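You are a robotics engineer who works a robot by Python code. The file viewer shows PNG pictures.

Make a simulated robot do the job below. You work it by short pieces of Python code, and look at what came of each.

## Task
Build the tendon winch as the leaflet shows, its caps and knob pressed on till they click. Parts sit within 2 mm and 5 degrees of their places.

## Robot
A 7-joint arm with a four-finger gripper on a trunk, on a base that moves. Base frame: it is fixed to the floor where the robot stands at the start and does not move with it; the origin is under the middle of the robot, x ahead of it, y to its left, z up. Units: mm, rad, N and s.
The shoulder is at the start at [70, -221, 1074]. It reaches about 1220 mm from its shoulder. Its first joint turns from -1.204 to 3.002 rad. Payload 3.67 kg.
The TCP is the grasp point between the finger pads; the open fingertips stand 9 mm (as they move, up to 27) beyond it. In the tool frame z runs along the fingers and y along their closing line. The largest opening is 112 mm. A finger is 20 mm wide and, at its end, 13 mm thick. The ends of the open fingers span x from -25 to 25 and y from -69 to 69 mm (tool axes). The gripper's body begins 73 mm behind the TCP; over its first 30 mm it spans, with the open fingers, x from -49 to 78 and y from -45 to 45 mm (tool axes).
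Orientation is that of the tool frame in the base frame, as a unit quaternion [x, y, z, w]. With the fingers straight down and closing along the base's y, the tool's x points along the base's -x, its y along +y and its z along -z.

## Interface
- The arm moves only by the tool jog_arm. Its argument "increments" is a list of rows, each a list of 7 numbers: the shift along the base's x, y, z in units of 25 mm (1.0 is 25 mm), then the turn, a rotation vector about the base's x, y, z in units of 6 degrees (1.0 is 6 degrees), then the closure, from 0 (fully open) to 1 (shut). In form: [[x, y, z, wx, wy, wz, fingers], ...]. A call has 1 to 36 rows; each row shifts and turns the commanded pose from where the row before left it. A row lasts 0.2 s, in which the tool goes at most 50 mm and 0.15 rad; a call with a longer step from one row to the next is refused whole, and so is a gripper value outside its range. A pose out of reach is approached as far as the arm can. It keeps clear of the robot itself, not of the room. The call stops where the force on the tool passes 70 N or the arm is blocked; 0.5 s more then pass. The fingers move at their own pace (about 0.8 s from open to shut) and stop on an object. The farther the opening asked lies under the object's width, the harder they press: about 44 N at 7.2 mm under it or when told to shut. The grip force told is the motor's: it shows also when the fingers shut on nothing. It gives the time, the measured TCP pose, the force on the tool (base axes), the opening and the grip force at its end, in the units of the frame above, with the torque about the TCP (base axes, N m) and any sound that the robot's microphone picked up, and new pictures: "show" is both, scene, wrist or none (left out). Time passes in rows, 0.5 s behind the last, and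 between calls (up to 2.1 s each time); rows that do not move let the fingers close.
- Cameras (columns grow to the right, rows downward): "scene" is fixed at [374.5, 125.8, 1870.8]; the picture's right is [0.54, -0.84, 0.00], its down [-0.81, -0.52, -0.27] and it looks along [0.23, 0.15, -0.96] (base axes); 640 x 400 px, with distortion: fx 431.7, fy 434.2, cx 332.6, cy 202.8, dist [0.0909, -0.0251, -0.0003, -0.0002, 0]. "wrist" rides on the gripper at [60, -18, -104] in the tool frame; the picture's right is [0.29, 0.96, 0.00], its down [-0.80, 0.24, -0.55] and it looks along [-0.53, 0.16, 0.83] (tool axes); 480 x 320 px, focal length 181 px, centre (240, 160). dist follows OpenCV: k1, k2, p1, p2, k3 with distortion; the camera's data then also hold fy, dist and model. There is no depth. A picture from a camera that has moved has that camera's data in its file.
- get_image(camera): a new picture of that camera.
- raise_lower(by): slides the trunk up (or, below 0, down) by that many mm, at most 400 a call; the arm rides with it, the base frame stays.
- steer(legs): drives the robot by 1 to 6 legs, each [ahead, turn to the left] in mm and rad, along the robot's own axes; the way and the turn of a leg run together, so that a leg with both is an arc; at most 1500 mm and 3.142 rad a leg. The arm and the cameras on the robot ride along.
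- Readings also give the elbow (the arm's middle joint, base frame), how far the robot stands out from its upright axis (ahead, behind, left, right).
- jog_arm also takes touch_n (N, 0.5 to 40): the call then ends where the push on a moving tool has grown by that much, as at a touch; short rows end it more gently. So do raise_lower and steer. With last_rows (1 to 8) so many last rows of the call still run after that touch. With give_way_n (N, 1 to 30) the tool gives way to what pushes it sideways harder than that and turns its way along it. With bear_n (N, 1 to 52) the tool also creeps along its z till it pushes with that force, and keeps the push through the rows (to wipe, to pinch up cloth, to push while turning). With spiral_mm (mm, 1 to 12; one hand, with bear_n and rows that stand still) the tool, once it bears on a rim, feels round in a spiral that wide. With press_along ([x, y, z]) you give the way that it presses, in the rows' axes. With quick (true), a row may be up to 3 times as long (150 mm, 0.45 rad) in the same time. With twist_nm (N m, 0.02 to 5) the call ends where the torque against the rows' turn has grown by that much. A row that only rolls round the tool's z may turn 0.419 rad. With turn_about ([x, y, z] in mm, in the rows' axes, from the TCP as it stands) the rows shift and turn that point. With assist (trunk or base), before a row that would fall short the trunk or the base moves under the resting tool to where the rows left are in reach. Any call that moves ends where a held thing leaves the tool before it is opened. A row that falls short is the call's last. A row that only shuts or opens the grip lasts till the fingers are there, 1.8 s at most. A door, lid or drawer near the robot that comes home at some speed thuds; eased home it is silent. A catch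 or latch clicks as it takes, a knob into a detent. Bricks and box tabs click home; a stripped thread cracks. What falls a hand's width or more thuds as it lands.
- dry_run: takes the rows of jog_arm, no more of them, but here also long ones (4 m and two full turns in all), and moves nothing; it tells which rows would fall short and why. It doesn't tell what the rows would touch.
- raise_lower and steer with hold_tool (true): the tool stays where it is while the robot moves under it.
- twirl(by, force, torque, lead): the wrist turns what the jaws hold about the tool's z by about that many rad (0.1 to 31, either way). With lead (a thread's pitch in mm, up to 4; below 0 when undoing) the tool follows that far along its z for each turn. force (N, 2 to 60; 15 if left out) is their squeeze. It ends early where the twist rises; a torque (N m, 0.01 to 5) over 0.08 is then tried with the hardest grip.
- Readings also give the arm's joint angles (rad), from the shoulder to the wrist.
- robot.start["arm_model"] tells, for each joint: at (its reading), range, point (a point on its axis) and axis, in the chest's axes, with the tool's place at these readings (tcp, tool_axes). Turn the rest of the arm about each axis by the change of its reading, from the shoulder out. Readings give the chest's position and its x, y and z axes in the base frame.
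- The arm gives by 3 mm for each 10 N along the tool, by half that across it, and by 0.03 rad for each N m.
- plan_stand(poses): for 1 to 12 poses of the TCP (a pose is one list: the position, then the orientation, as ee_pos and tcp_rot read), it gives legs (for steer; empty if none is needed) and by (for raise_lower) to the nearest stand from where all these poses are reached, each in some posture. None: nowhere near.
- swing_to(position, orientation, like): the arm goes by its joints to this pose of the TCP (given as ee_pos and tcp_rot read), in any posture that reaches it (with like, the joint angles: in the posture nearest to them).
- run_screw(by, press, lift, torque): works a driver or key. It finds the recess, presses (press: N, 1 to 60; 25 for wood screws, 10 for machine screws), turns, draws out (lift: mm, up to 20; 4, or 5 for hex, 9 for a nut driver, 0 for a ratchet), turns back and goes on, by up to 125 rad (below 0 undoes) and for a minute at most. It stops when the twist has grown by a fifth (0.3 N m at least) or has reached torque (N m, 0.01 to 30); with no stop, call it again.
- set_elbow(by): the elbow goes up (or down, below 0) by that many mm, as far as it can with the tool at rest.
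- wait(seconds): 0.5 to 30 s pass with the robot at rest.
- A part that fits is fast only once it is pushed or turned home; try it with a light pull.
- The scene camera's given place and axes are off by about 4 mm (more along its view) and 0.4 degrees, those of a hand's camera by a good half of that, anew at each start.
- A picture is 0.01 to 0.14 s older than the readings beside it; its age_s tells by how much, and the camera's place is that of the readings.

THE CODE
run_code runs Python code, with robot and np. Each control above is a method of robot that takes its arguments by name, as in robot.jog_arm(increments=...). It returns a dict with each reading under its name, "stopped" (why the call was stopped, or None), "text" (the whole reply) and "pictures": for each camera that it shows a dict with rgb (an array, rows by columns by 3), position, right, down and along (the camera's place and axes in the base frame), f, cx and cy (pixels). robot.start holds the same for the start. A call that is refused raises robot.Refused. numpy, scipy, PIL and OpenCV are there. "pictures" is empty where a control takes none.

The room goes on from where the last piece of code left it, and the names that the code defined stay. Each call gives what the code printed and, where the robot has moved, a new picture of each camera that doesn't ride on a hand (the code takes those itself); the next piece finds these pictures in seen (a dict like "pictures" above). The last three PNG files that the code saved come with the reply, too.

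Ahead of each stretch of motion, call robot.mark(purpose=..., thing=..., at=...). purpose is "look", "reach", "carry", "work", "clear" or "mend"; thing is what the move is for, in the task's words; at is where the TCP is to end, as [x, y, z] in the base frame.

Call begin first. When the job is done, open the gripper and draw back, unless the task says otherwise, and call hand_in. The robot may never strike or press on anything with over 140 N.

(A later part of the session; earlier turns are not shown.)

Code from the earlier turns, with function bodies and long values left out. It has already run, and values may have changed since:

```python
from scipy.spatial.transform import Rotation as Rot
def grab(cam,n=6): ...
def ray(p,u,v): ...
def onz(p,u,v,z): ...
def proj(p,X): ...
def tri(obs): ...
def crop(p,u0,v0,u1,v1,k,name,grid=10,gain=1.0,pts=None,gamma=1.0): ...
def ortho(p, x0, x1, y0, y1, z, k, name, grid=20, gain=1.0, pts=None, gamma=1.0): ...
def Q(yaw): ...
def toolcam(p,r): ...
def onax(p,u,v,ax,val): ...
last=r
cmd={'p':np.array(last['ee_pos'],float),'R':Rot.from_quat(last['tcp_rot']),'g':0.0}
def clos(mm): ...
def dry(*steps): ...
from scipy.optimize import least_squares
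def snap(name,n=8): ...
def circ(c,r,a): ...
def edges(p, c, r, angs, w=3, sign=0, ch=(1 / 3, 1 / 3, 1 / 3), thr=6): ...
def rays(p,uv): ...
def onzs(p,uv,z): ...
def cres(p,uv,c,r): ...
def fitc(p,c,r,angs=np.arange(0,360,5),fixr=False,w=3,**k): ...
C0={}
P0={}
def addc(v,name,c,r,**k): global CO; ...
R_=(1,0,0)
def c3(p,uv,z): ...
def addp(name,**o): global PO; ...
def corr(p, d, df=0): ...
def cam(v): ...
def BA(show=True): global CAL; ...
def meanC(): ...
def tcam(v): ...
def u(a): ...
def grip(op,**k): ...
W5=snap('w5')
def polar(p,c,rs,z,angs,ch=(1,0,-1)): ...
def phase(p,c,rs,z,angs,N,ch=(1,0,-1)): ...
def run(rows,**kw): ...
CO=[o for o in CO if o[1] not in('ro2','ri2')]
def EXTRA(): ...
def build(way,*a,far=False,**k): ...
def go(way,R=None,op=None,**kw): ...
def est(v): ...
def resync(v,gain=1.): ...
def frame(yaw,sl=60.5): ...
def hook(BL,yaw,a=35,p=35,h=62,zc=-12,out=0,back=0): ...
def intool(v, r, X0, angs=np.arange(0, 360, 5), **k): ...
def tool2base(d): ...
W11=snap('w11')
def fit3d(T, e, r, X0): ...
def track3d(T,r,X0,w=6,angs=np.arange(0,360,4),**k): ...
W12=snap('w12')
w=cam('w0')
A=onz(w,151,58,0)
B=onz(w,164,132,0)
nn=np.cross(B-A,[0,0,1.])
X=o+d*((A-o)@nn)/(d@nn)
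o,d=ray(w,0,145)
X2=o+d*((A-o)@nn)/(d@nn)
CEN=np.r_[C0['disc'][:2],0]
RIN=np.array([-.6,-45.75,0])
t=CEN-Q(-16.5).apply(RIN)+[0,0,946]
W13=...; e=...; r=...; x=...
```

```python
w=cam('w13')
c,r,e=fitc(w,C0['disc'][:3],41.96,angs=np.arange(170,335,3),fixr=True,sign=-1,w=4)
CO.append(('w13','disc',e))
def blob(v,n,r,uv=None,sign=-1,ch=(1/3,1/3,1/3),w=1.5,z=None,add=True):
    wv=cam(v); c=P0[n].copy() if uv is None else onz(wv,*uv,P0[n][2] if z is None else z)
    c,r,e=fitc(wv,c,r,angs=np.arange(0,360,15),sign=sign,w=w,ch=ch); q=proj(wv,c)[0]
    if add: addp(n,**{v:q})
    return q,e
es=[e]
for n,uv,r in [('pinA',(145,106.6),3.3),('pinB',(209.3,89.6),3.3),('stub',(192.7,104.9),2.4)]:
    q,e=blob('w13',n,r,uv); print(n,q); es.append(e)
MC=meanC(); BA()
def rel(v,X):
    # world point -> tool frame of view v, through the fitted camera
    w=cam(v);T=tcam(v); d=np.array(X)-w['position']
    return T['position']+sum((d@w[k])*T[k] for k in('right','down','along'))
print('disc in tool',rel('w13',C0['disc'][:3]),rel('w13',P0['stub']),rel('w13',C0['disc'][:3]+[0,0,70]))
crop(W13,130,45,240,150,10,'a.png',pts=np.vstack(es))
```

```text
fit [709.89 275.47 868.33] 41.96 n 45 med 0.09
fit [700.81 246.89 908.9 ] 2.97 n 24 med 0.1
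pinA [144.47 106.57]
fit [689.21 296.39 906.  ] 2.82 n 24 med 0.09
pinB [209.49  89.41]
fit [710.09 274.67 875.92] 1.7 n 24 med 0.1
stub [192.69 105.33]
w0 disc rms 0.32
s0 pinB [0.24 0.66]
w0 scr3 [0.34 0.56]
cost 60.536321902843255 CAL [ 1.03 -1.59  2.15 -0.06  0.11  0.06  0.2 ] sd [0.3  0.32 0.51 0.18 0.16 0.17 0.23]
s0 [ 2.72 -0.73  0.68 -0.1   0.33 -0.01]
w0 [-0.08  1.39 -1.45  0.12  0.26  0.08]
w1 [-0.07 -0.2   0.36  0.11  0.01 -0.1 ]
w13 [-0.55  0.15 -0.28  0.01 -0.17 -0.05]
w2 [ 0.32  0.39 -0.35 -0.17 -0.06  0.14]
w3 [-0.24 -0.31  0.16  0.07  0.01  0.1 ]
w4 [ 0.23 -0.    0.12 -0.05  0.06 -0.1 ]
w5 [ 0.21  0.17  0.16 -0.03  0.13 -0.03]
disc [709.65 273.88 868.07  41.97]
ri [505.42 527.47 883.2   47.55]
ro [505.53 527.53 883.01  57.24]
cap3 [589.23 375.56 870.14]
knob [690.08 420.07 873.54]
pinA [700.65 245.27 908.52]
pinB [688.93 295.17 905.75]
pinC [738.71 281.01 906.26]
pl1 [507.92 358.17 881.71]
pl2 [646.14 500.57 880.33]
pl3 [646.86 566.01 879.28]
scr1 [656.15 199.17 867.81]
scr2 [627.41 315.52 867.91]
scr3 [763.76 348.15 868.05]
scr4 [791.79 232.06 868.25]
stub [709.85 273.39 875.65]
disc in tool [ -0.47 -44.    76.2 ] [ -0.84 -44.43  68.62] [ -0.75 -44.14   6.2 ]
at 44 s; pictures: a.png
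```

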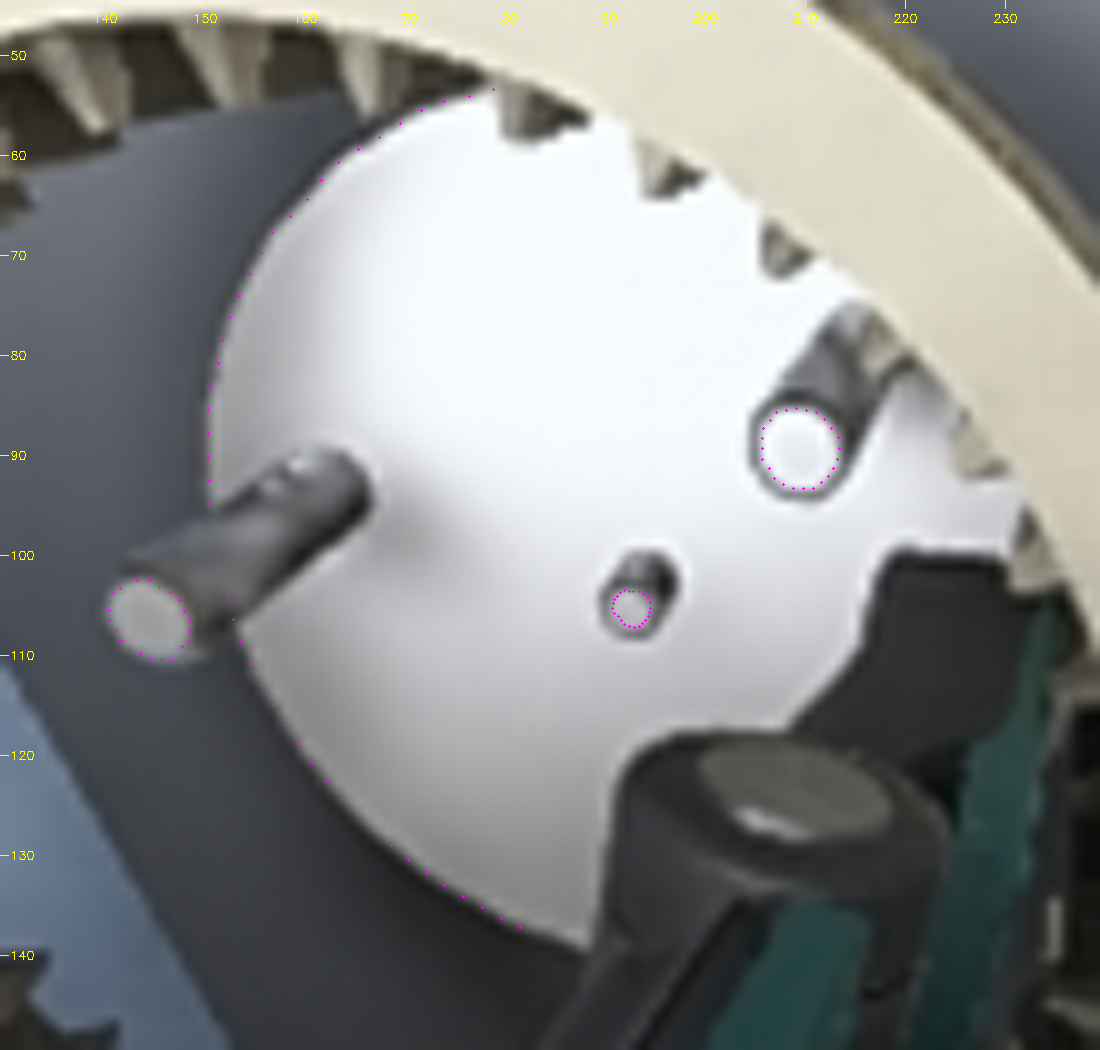

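```python
d=tool2base([-.05,1.55,0]); t=cmd['p']+[d[0],d[1],-44]; print(t)
robot.mark(purpose='carry',thing='ring gear',at=list(t))
r=go([t],vmax=12,touch_n=5)
W14=snap('w14'); x,q,e0=track3d(tcam('w14'),57.24,x,sign=-1,ch=R_,w=3)
w=cam('w14')
c,r_,e=fitc(w,C0['disc'][:3],41.96,angs=np.arange(200,335,3),fixr=True,sign=-1,w=3)
crop(W14,60,15,270,200,7,'a.png',10,pts=np.vstack([e,proj(w,np.array([P0[n] for n in('pinA','pinB','pinC','stub')]))]))
```

```text
[722.35 319.34 902.  ]
t: 45.7 | ee_pos: [722.3, 318.6, 901.8] | tcp_rot: [0.146, 0.989, -0.002, 0.002] | ft_force: [-0.4, 0.2, -1.6] | moment: [0.03, -0.01, -0.01] | opening: 18.9 | grasp_force: 43.3 | joint angles: [1.953, 0.581, 1.206, 1.951, -1.325, -1.326, 2.082] | joints allow a turn about the tool's z of: [1.92, -5.061] | stops so far: 1, the hardest at 78 N
   cmd [722.35 319.34 902.  ] stopped None chest z 1074.8
w14 cam in tool [  60.02  -19.02 -102.81] [-0.5292, 0.1616, 0.8331] [0.2902, 0.957, -0.0014]
   vs cmd [  60.42  -19.09 -102.4 ] [-0.5338, 0.156, 0.8312] [0.2853, 0.9585, 0.0031]
3d [ -0.38 -46.18   4.58  -0.04  -0.22] med 0.09 71
fit [710.12 273.55 868.48] 41.96 n 40 med 0.1
at 46 s; pictures: scene, a.png
```

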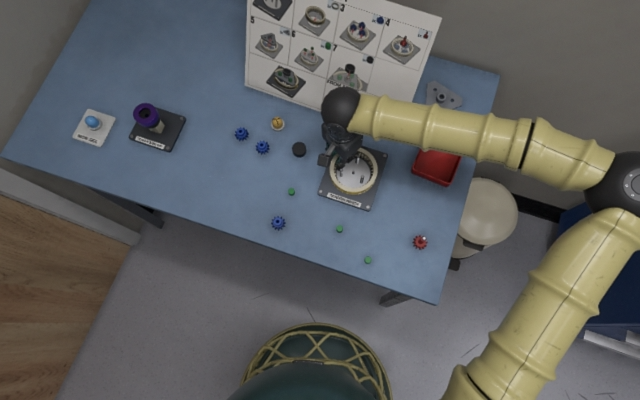

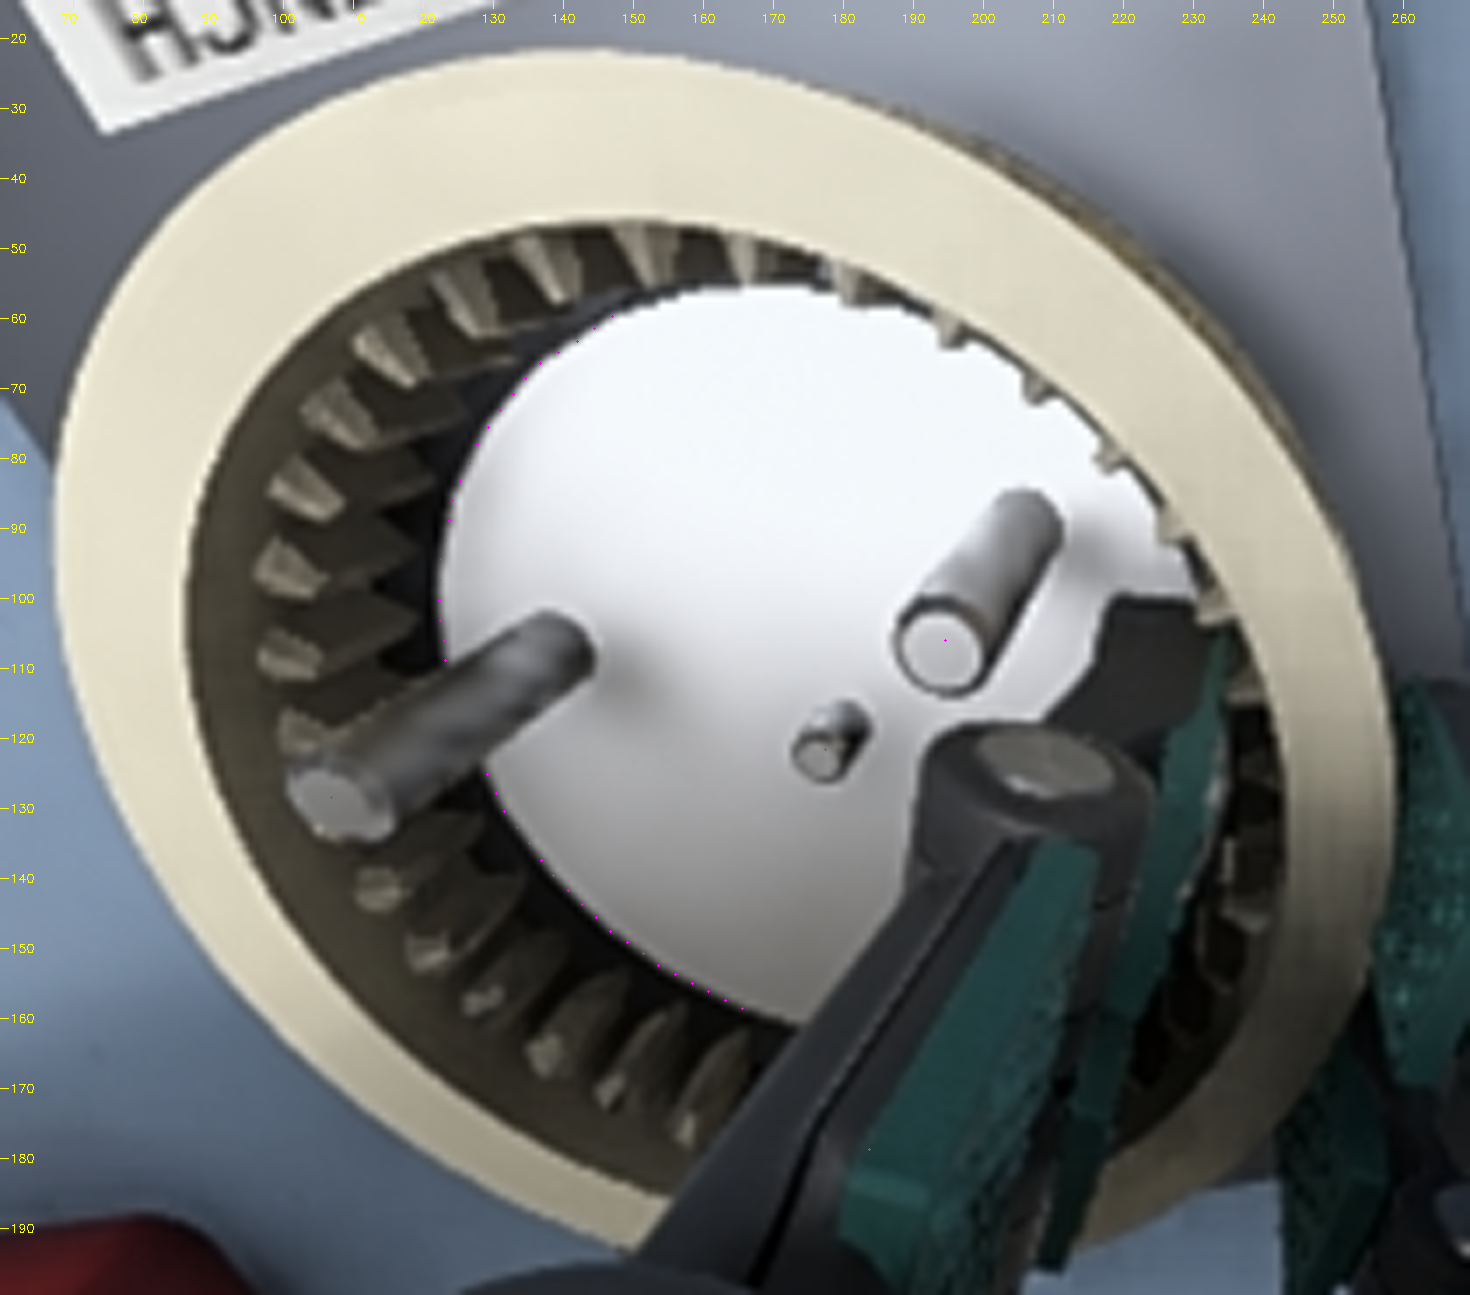

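```python
c,r_,e=fitc(cam('w14'),C0['disc'][:3],41.96,angs=np.arange(160,335,2),fixr=True,sign=-1,w=3)
CO.append(('w14','disc',e))
for n,uv,r in [('pinA',(106.3,129.5),2.9),('pinB',(193.8,107.2),2.9),('stub',(176.6,123),1.8)]:
    q,e=blob('w14',n,r,uv); print(n,q)
MC=meanC(); BA()
x,q,e0=track3d(tcam('w14'),C0['ro'][3],x,sign=-1,ch=R_,w=3)
print('disc in tool',rel('w14',C0['disc'][:3]),rel('w14',P0['stub']),rel('w14',C0['disc'][:3]+[0,0,28]))
x12,q12,_=track3d(tcam('w12'),C0['ro'][3],x,sign=-1,ch=R_,w=3)
for uv in [(128.3,74.3),(121.3,82.6),(119,92.2),(118.5,103),(120,112.7),(123,123),(128,133),(134.3,141),(141.3,148.5),(148.7,155)]:
    P=onax(q12,*uv,2,24); print(np.hypot(*P[:2]).round(2),np.degrees(np.arctan2(P[1],P[0])).round(1),end=' ; ')
```

```text
fit [710.09 273.57 868.49] 41.96 n 80 med 0.1
fit [701.31 244.96 908.52] 3.01 n 22 med 0.25
pinA [106.72 129.46]
fit [689.71 294.84 905.75] 2.89 n 24 med 0.1
pinB [194.21 107.49]
fit [710.82 272.86 875.65] 1.77 n 23 med 0.11
stub [176.92 122.79]
w0 disc rms 0.32
s0 pinB [0.24 0.62]
w0 scr3 [0.33 0.55]
cost 63.98555116095244 CAL [ 1.02 -1.66  2.14 -0.08  0.12  0.05  0.18] sd [0.29 0.31 0.51 0.18 0.15 0.16 0.22]
s0 [ 2.97 -0.78  0.51 -0.1   0.32 -0.03]
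w0 [-0.09  1.5  -1.37  0.1   0.26  0.06]
w1 [-0.11 -0.18  0.34  0.1   0.01 -0.11]
w13 [-0.55  0.35 -0.29  0.03 -0.21 -0.06]
w14 [ 0.07 -0.46  0.05 -0.01  0.06  0.03]
w2 [ 0.27  0.5  -0.41 -0.16 -0.07  0.12]
w3 [-0.27 -0.29  0.16  0.07  0.01  0.09]
w4 [ 0.19  0.02  0.12 -0.05  0.06 -0.1 ]
w5 [ 0.18  0.19  0.15 -0.03  0.12 -0.04]
disc [709.71 273.82 868.3   41.96]
ri [505.45 527.43 883.21  47.56]
ro [505.56 527.49 883.02  57.25]
cap3 [589.3  375.5  870.19]
knob [690.15 420.03 873.61]
pinA [700.85 245.17 908.39]
pinB [689.07 295.12 906.03]
pinC [738.78 280.96 906.46]
pl1 [508.   358.09 881.74]
pl2 [646.17 500.55 880.39]
pl3 [646.88 565.98 879.38]
scr1 [656.27 199.13 867.95]
scr2 [627.5  315.46 867.98]
scr3 [763.83 348.13 868.2 ]
scr4 [791.86 232.04 868.51]
stub [709.88 273.43 876.4 ]
3d [ -0.37 -46.19   4.58  -0.05  -0.22] med 0.09 71
disc in tool [ -0.6  -46.42  33.14] [ -0.9  -46.76  25.04] [ -0.7  -46.48   5.14]
3d [ -0.36 -46.2    4.69   0.02  -0.27] med 0.09 70
41.73 -57.7 ; 42.85 -68.6 ; 42.63 -78.3 ; 42.54 -89.0 ; 42.42 -98.7 ; 42.67 -109.4 ; 42.88 -120.5 ; 42.61 -130.6 ; 42.88 -141.0 ; 43.52 -151.1 ;
at 46 s; pictures: none, as the robot has not moved
```

```python
d=tool2base([-.35,-.35,0]); t=cmd['p']+[d[0],d[1],-9.5]; print(t)
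robot.mark(purpose='carry',thing='ring gear',at=list(t))
r=go([cmd['p']+[d[0],d[1],-2],t],vmax=1.5,touch_n=4,blend=1)
W15=snap('w15'); x,q,e0=track3d(tcam('w15'),57.25,x,sign=-1,ch=R_,w=3)
X,_,e=intool('w15',41.96,[-.4,-46.2,27],angs=np.arange(-160,0,2),sign=-1,w=3)
crop(W15,60,15,270,200,7,'a.png',10,pts=e)
```

```text
[722.59 318.91 892.5 ]
t: 47.4 | ee_pos: [723.3, 319.4, 898.2] | tcp_rot: [0.146, 0.989, -0.002, 0.002] | ft_force: [0.2, 0.1, -1.1] | moment: [0.05, -0.01, -0.02] | opening: 18.9 | grasp_force: 44.0 | joint angles: [1.944, 0.585, 1.213, 1.951, -1.333, -1.33, 2.084] | joints allow a turn about the tool's z of: [1.92, -5.061] | stops so far: 1, the hardest at 78 N | stopped in row 6: the force on the tool changed by as much as was asked; the commanded pose now lies on the row's line, as far along as the tool got
   cmd [722.59 318.91 892.5 ] stopped stopped in row 6: the force on the tool changed by as much as was asked; the commanded pose now lies on the row's line, as far along as the tool got chest z 1074.1
   cmd reset to measured
w15 cam in tool [  60.51  -19.8  -102.91] [-0.5299, 0.1619, 0.8325] [0.2901, 0.957, -0.0015]
   vs cmd [  60.51  -19.8  -102.91] [-0.5299, 0.1619, 0.8325] [0.2901, 0.957, -0.0015]
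3d [ -0.37 -46.24   4.6    0.01  -0.28] med 0.1 74
fit [ -0.4  -46.83  29.93] 41.96 n 76 med 0.11
at 47 s; pictures: scene, a.png
```

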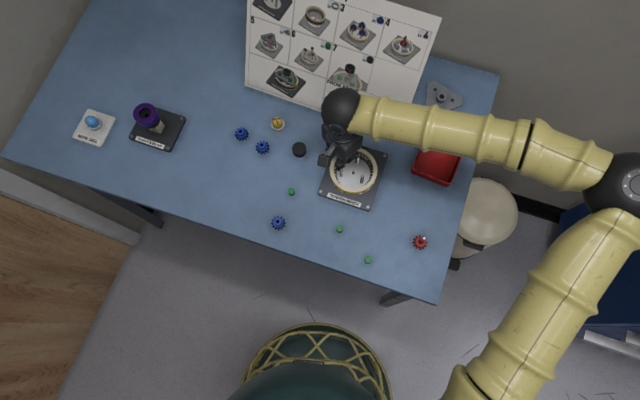

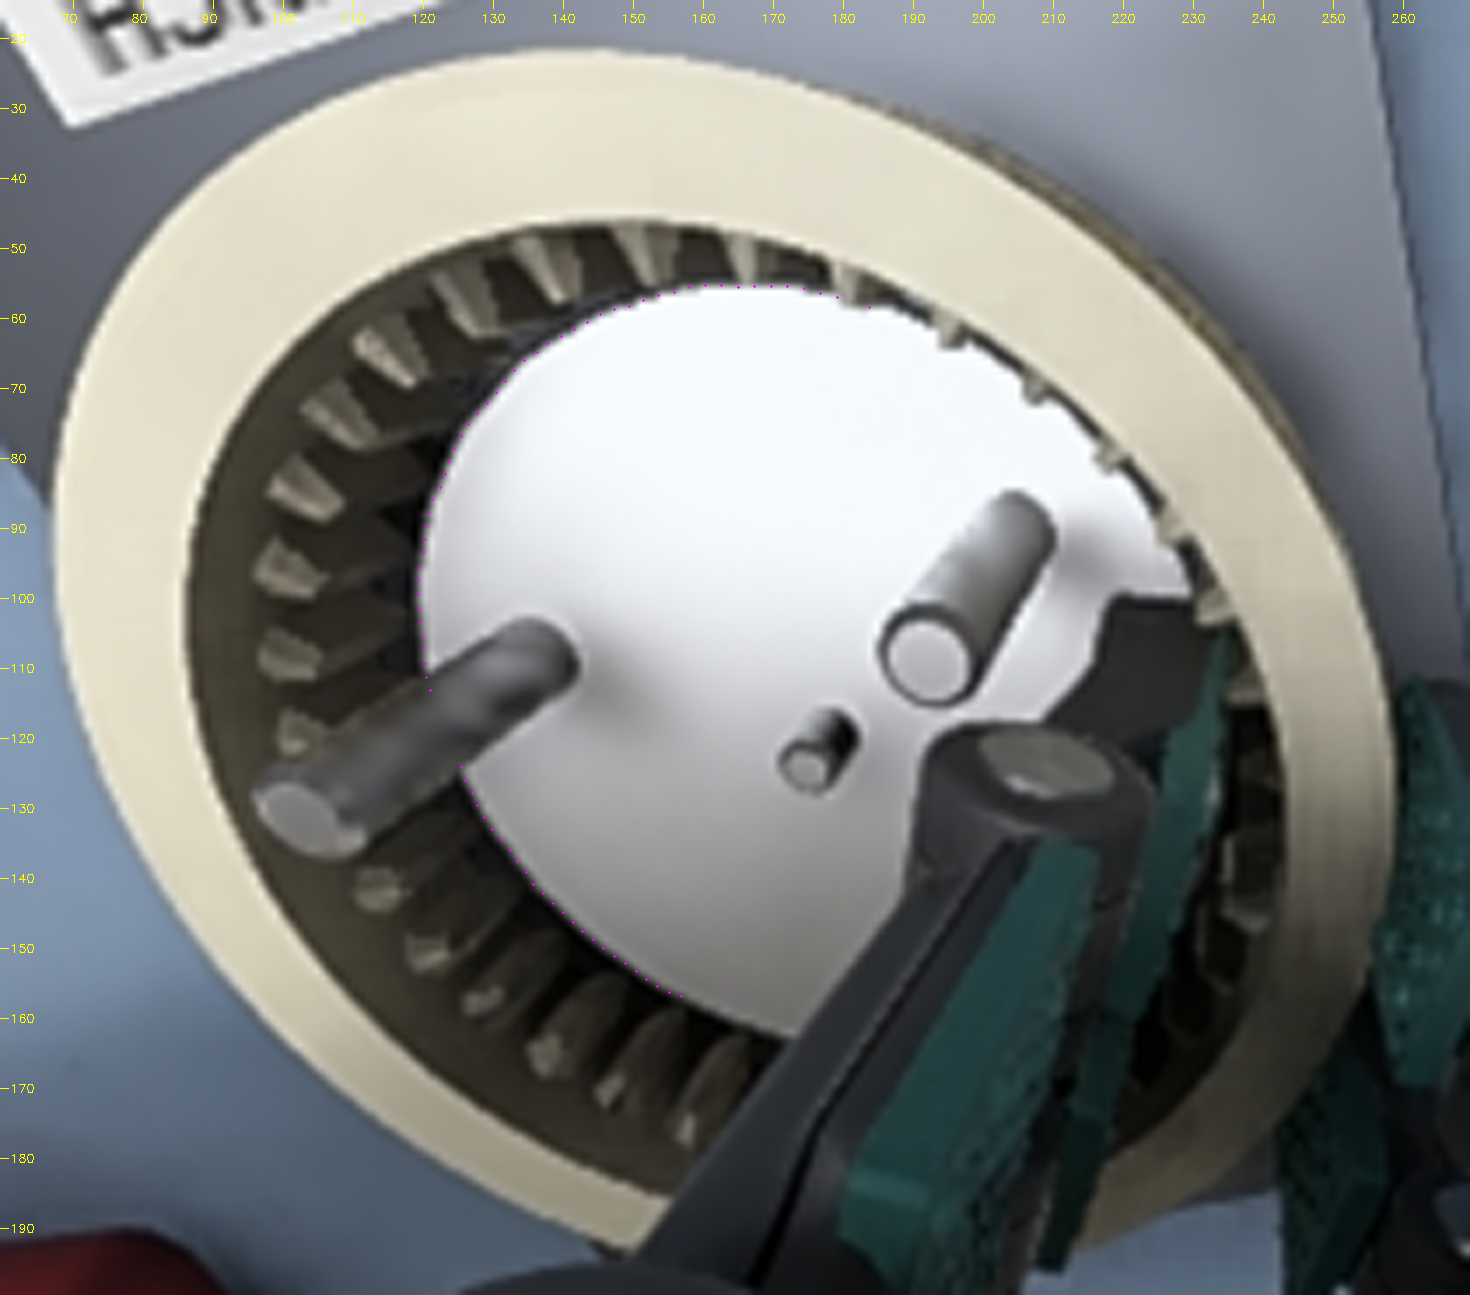

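```python
d=tool2base([0,-.55,0]); t=cmd['p']+[d[0],d[1],-3]
robot.mark(purpose='carry',thing='ring gear',at=list(t))
g_=cmd['g']
def row(d=(0,0,0),w=(0,0,0),g=None): return [float(x) for x in list(np.array(d)/25)+list(np.array(w)/6)+[cmd['g'] if g is None else g]]
r=run([row(d),row(),row([0,0,-1]),row([0,0,-1]),row([0,0,-1]),row(),row(),row()])
W16=snap('w16'); x,q,e0=track3d(tcam('w16'),57.25,x,sign=-1,ch=R_,w=3)
X,_,e=intool('w16',41.96,[-.4,-46.2,28],angs=np.arange(-160,0,2),sign=-1,w=3)
crop(W16,60,15,270,200,7,'a.png',10,gamma=.7)
```

```text
t: 49.0 | ee_pos: [722.9, 316.6, 898.0] | tcp_rot: [0.146, 0.989, -0.001, 0.001] | ft_force: [-0.6, -1.0, 3.0] | mean force: [-0.64, 0.57, 2.63] | moment: [0.0, 0.08, 0.02] | opening: 18.9 | grasp_force: 44.0 | joint angles: [1.944, 0.586, 1.211, 1.951, -1.332, -1.33, 2.082] | joints allow a turn about the tool's z of: [1.92, -5.061] | stops so far: 1, the hardest at 78 N
   cmd [723.14 318.87 895.2 ] stopped None chest z 1074.1
w16 cam in tool [  60.74  -18.27 -104.01] [-0.5282, 0.1602, 0.8338] [0.2907, 0.9568, 0.0004]
   vs cmd [  60.06  -20.7  -106.9 ] [-0.5264, 0.1616, 0.8348] [0.2907, 0.9568, -0.0018]
3d [ -0.35 -46.22   4.56   0.02  -0.28] med 0.09 74
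fit [ -0.48 -45.61  29.65] 41.96 n 74 med 0.1
at 49 s; pictures: scene, a.png
```

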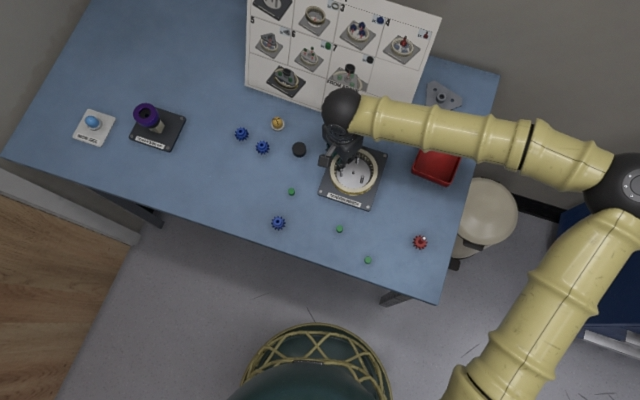

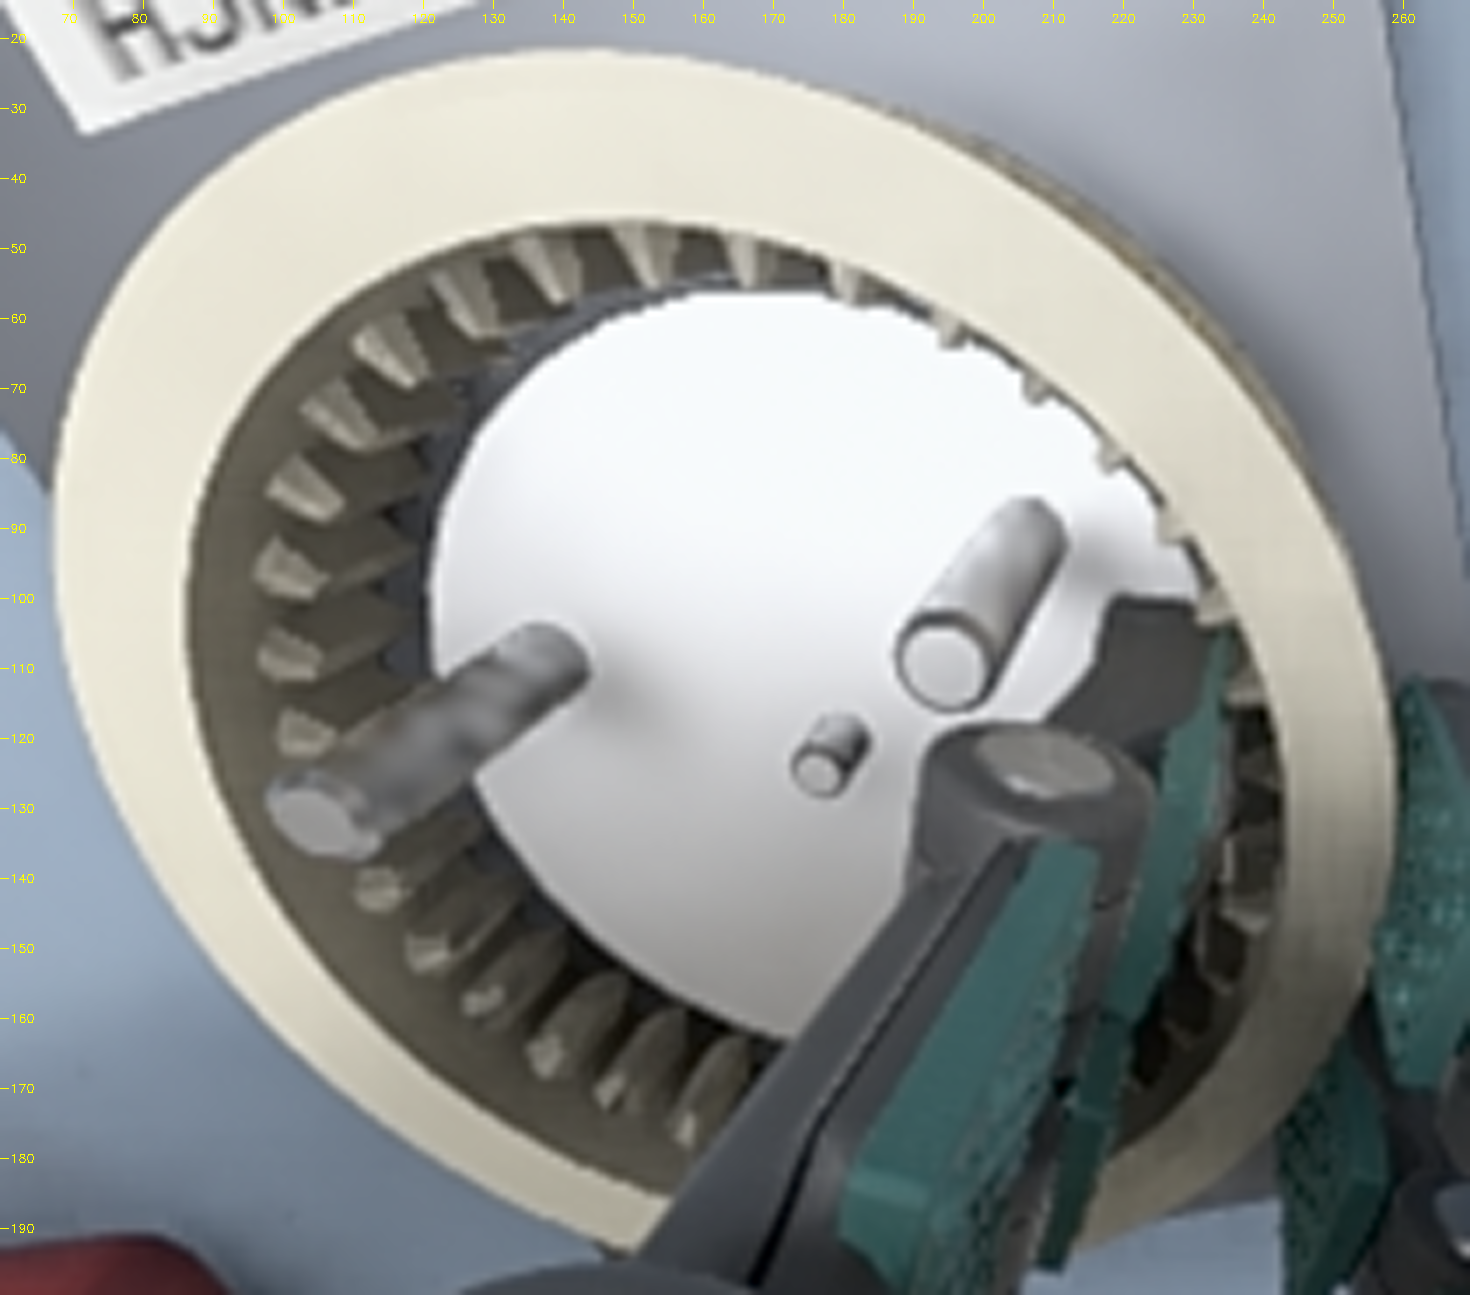

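```python
T=tcam('w16')
for uv in [(208.3,123.3),(192.5,124),(223.5,128),(207,117.7),(217.8,100),(232,101),(215.5,110),(209.5,117.5),(235,104)]: print(uv,onax(T,*uv,0,25))
print('pinB',onax(T,194.3,109.4,2,29.65-37.7))
w=cam('w5')
for uv in [(36.5,66),(42.3,70),(62.5,172),(66.5,170)]: print(uv,[onz(w,*uv,z)[:2] for z in (859,865,867)])
crop(W16,185,90,290,200,10,'a.png',10,gamma=.6)
crop(W5,0,80,50,155,16,'b.png',10,gamma=.6)
```

```text
(208.3, 123.3) [ 25.   -22.29 -19.42]
(192.5, 124) [ 25.   -28.65 -24.67]
(223.5, 128) [ 25.   -14.84 -19.99]
(207, 117.7) [ 25.   -23.83 -13.27]
(217.8, 100) [ 25.   -21.69  20.5 ]
(232, 101) [ 25.   -12.25  27.84]
(215.5, 110) [ 25.   -21.06   0.92]
(209.5, 117.5) [ 25.   -22.72 -12.14]
(235, 104) [25.   -9.97 23.02]
pinB [ 25.35 -31.34  -8.05]
(36.5, 66) [array([621.82, 318.08]), array([618.07, 322.76]), array([616.81, 324.31])]
(42.3, 70) [array([623.07, 323.43]), array([619.28, 327.95]), array([618.02, 329.46])]
(62.5, 172) [array([770.7 , 352.11]), array([762.87, 355.85]), array([760.26, 357.1 ])]
(66.5, 170) [array([763.2 , 356.93]), array([755.58, 360.54]), array([753.03, 361.74])]
at 49 s; pictures: a.png, b.png
```

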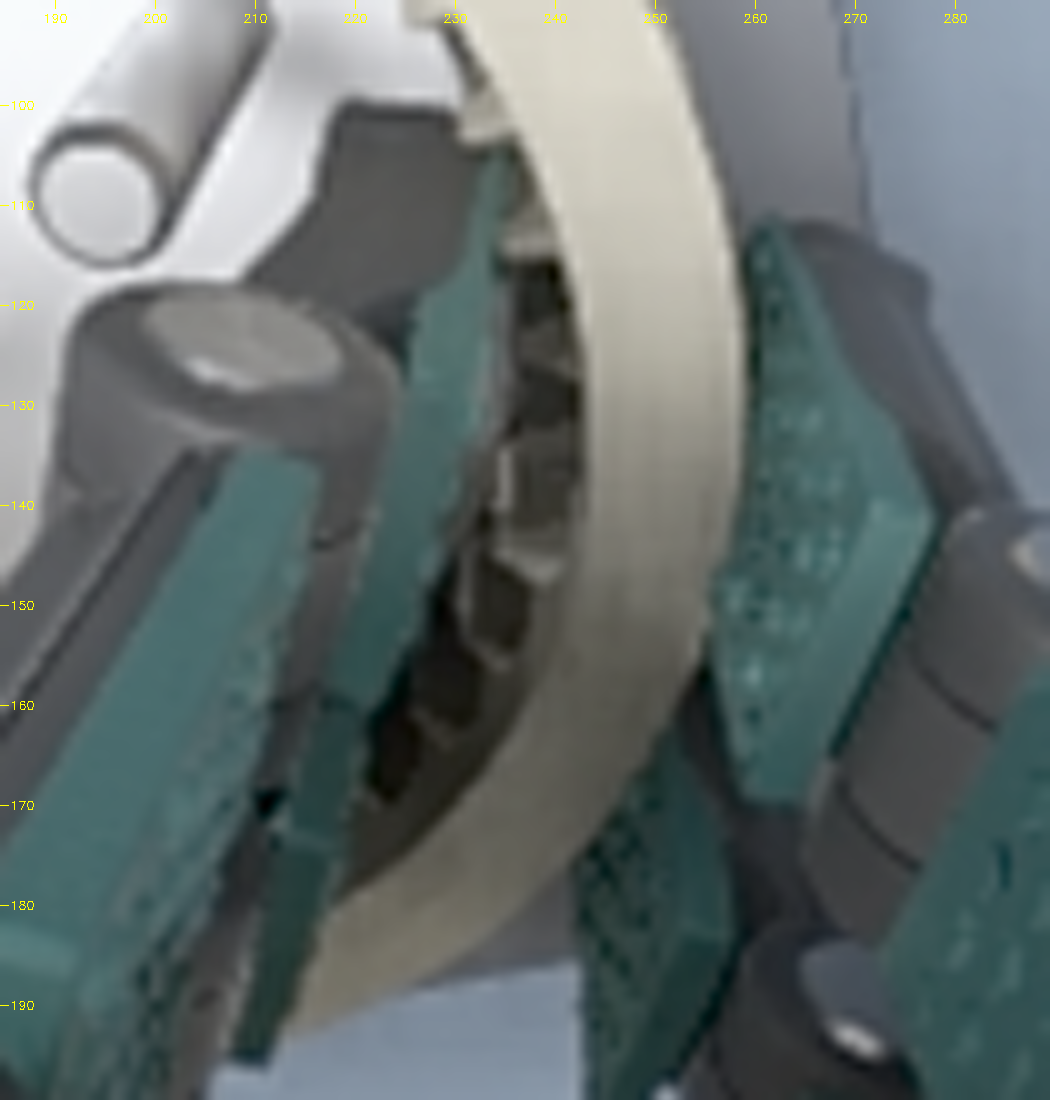

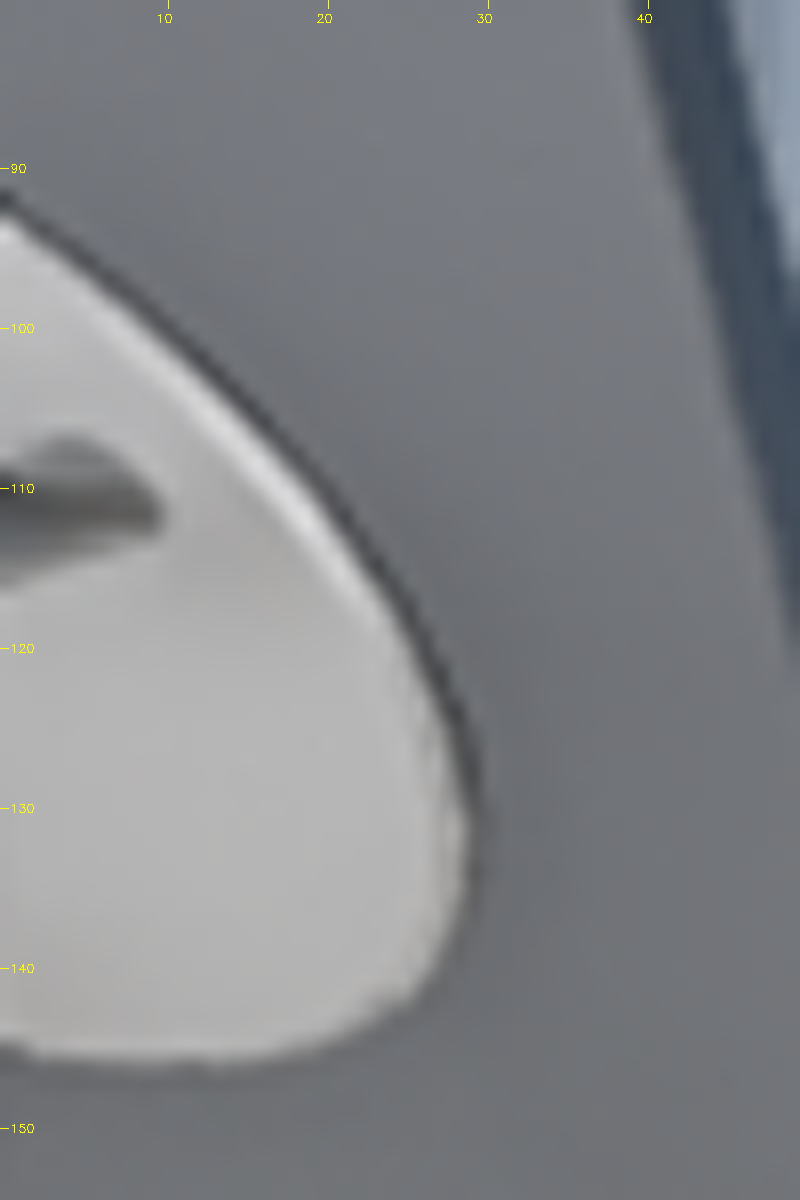

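```python
d=tool2base([0.15,.7,0])
r=run([row(d/2),row(d/2),row([0,0,-.7]),row(),row(),row()])
W17=snap('w17'); x,q,e0=track3d(tcam('w17'),57.25,x,sign=-1,ch=R_,w=3)
X,_,e=intool('w17',41.96,[-.4,-46.2,28],angs=np.arange(-160,0,2),sign=-1,w=3)
crop(W17,60,15,270,200,7,'a.png',10,gamma=.7)
```

```text
t: 50.3 | ee_pos: [722.9, 316.8, 897.9] | tcp_rot: [0.145, 0.989, -0.005, 0.0] | ft_force: [-0.3, -5.0, 7.2] | mean force: [-0.85, -4.41, 7.44] | moment: [-0.19, 0.16, 0.03] | opening: 18.9 | grasp_force: 43.6 | joint angles: [1.944, 0.581, 1.21, 1.948, -1.326, -1.333, 2.08] | joints allow a turn about the tool's z of: [1.92, -5.061] | stops so far: 1, the hardest at 78 N
   cmd [723.2  319.59 894.5 ] stopped None chest z 1074.0
w17 cam in tool [  60.65  -18.29 -102.11] [-0.5299, 0.1629, 0.8322] [0.29, 0.957, -0.0026]
   vs cmd [  59.77  -20.51 -105.81] [-0.5271, 0.1585, 0.8349] [0.2919, 0.9565, 0.0027]
3d [ -0.35 -46.17   4.64   0.03  -0.29] med 0.1 74
fit [ -0.47 -45.62  30.04] 41.96 n 74 med 0.1
at 50 s; pictures: scene, a.png
```

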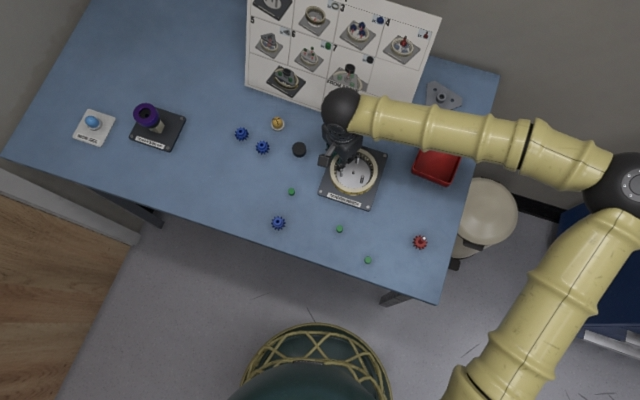

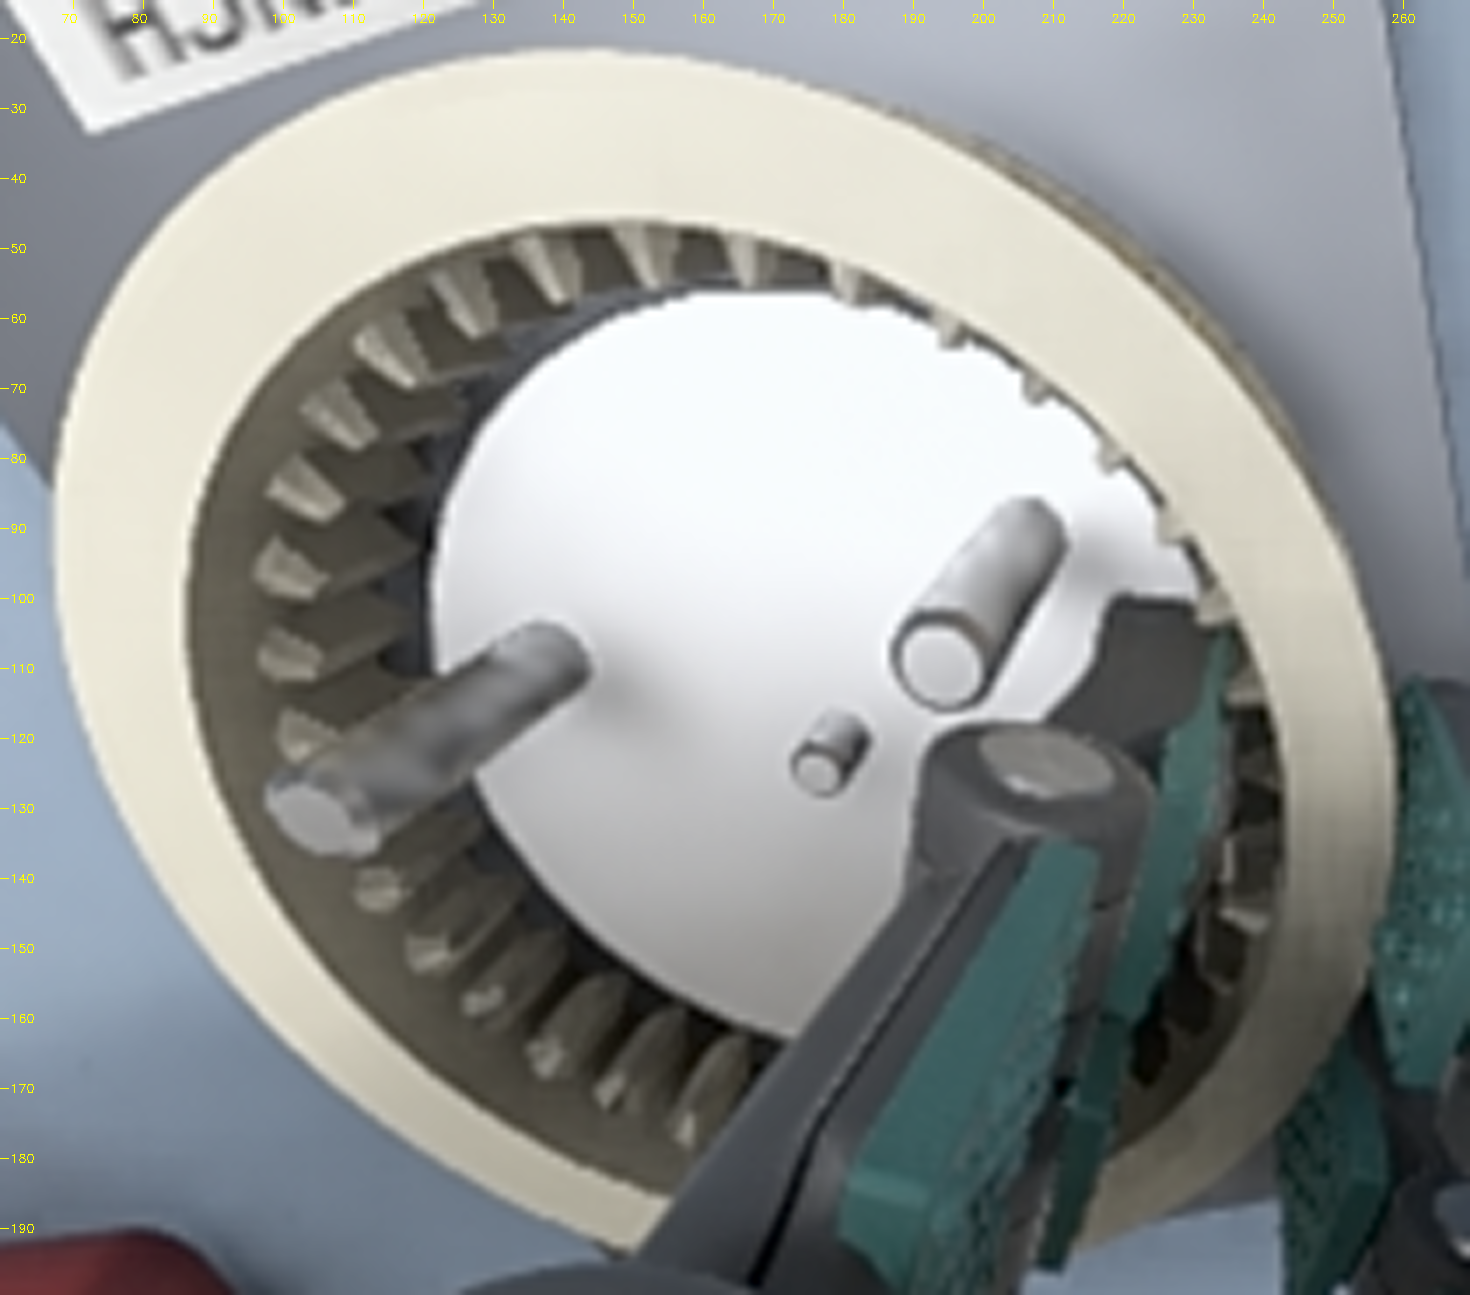

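```python
robot.mark(purpose='clear',thing='ring gear',at=list(cmd['p']+[0,0,2.3]))
r=run([row([0,0,2.3]),row(),row()])
W18=snap('w18'); X,_,e=intool('w18',41.96,[-.4,-46.2,30],angs=np.arange(-160,0,2),sign=-1,w=3)
if np.linalg.norm(X[:2]-x[:2])<.65:
    grip(24.5)
    W18=snap('w18'); X,_,e=intool('w18',41.96,X,angs=np.arange(-160,0,2),sign=-1,w=3)
    x,q,e0=track3d(tcam('w18'),57.25,x+[0,0,3,0,0],sign=-1,ch=R_,w=5)
crop(W18,60,15,270,200,7,'a.png',10,gamma=.7)
```

```text
t: 51.0 | ee_pos: [722.8, 318.9, 898.4] | tcp_rot: [0.146, 0.989, -0.002, 0.001] | ft_force: [-0.7, 0.4, 0.1] | mean force: [-0.29, 0.01, 0.83] | moment: [0.0, 0.05, -0.02] | opening: 18.9 | grasp_force: 44.0 | joint angles: [1.946, 0.583, 1.208, 1.95, -1.328, -1.328, 2.082] | joints allow a turn about the tool's z of: [1.92, -5.061] | stops so far: 1, the hardest at 78 N
   cmd [723.2  319.59 896.8 ] stopped None chest z 1074.1
w18 cam in tool [  60.    -20.13 -102.58] [-0.5303, 0.1602, 0.8326] [0.2894, 0.9572, 0.0002]
   vs cmd [  59.97  -20.88 -104.3 ] [-0.5286, 0.16, 0.8337] [0.2894, 0.9572, -0.0]
fit [ -0.35 -46.94  29.76] 41.96 n 75 med 0.1
at 51 s; pictures: scene, a.png
```

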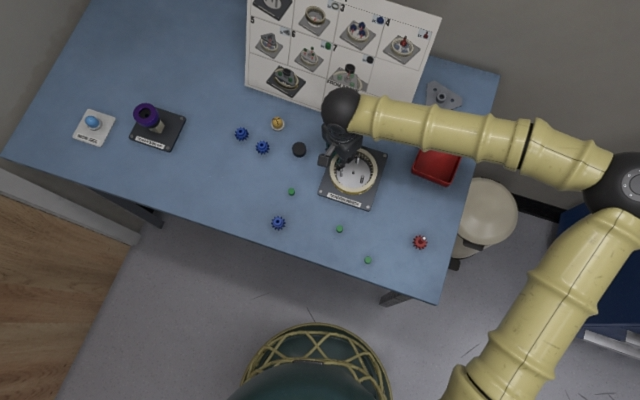

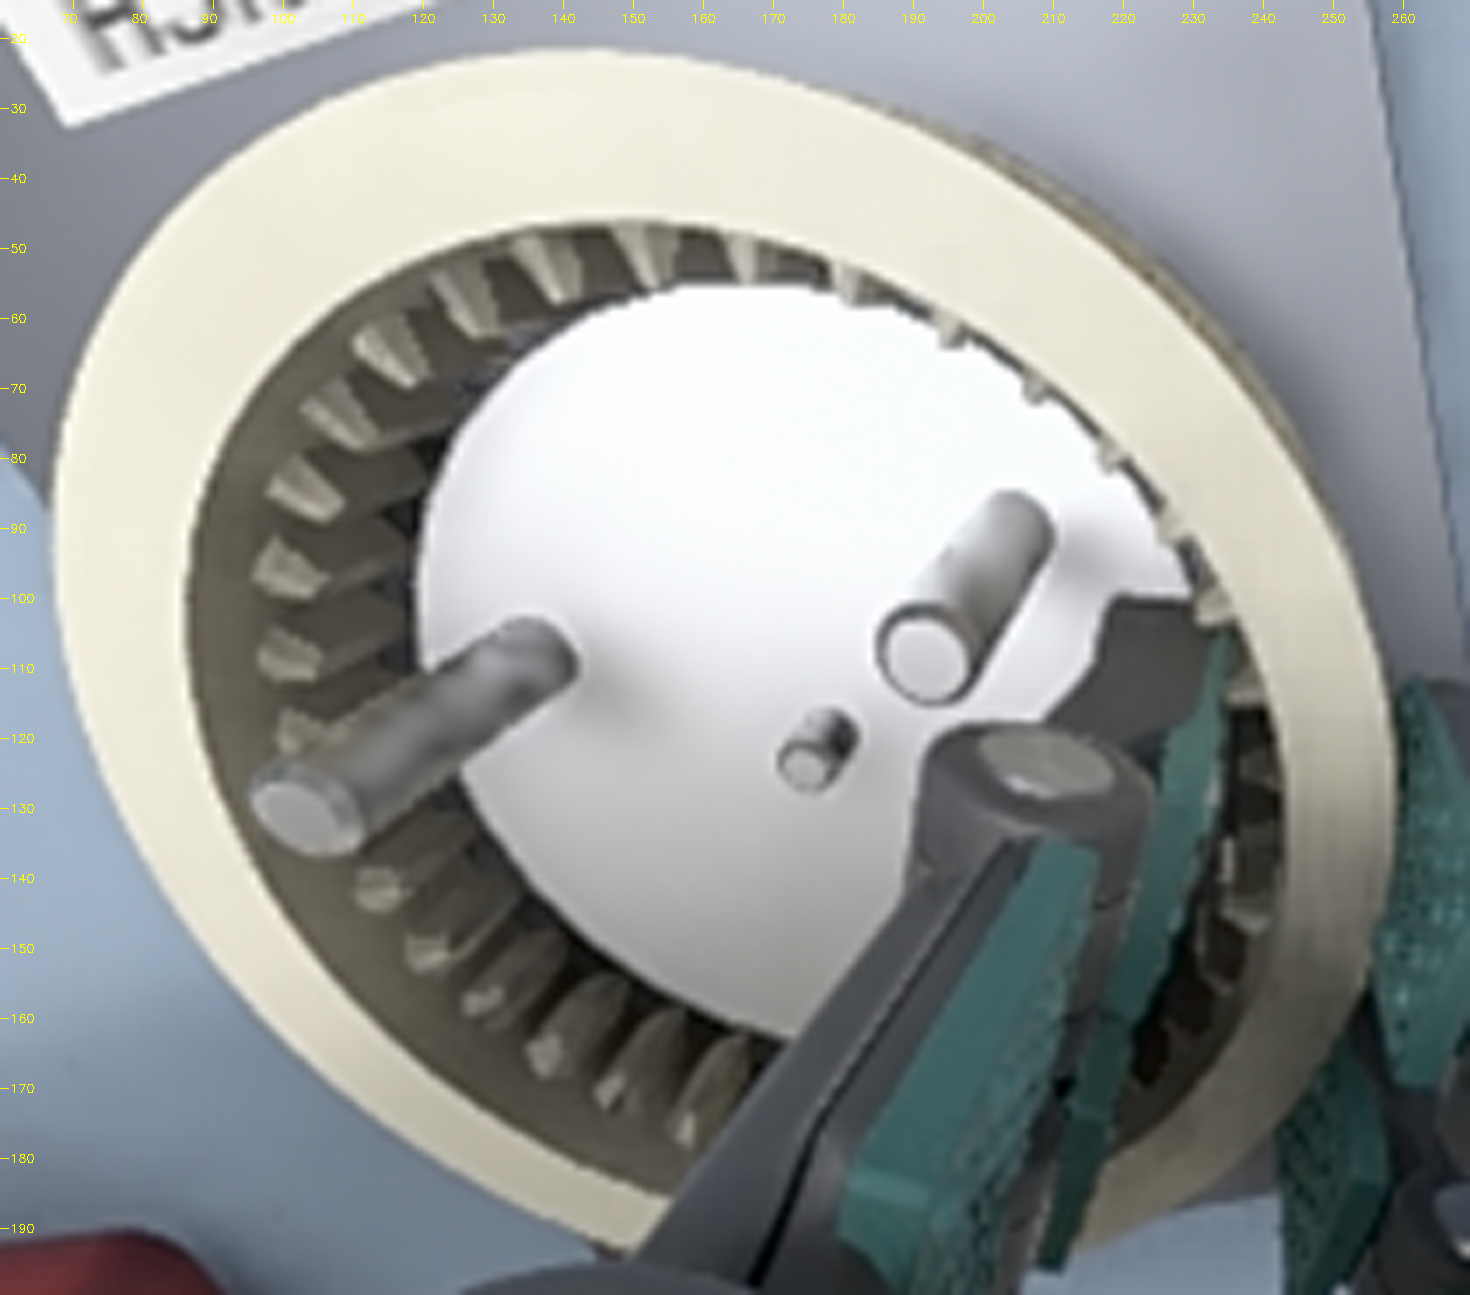

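```python
r=run([row(tool2base([0,-.25,-.5])),row(g=clos(25))])
W19=snap('w19'); X,_,e=intool('w19',41.96,X,angs=np.arange(-160,0,2),sign=-1,w=3)
x,q,e0=track3d(tcam('w19'),57.25,x+[0,0,3,0,0],sign=-1,ch=R_,w=5)
crop(W19,60,15,270,200,7,'a.png',10,gamma=.7,pts=e0)
```

```text
t: 51.7 | ee_pos: [721.1, 318.6, 898.0] | tcp_rot: [0.146, 0.989, -0.002, 0.001] | ft_force: [-1.2, 0.9, 1.6] | moment: [0.0, 0.05, -0.02] | opening: 25.0 | grasp_force: 0.1 | joint angles: [1.946, 0.581, 1.208, 1.95, -1.326, -1.328, 2.084] | joints allow a turn about the tool's z of: [1.92, -5.061] | stops so far: 1, the hardest at 78 N
   cmd [723.13 319.35 897.3 ] stopped None chest z 1074.2
w19 cam in tool [  60.29  -18.13 -102.99] [-0.5286, 0.1609, 0.8335] [0.29, 0.957, -0.001]
   vs cmd [  61.8   -19.41 -103.82] [-0.5269, 0.1607, 0.8346] [0.29, 0.957, -0.0012]
fit [ -1.34 -46.43  30.08] 41.96 n 74 med 0.1
3d [ -1.21 -46.09   6.81  -0.24   0.07] med 0.09 75
at 52 s; pictures: scene, a.png
```

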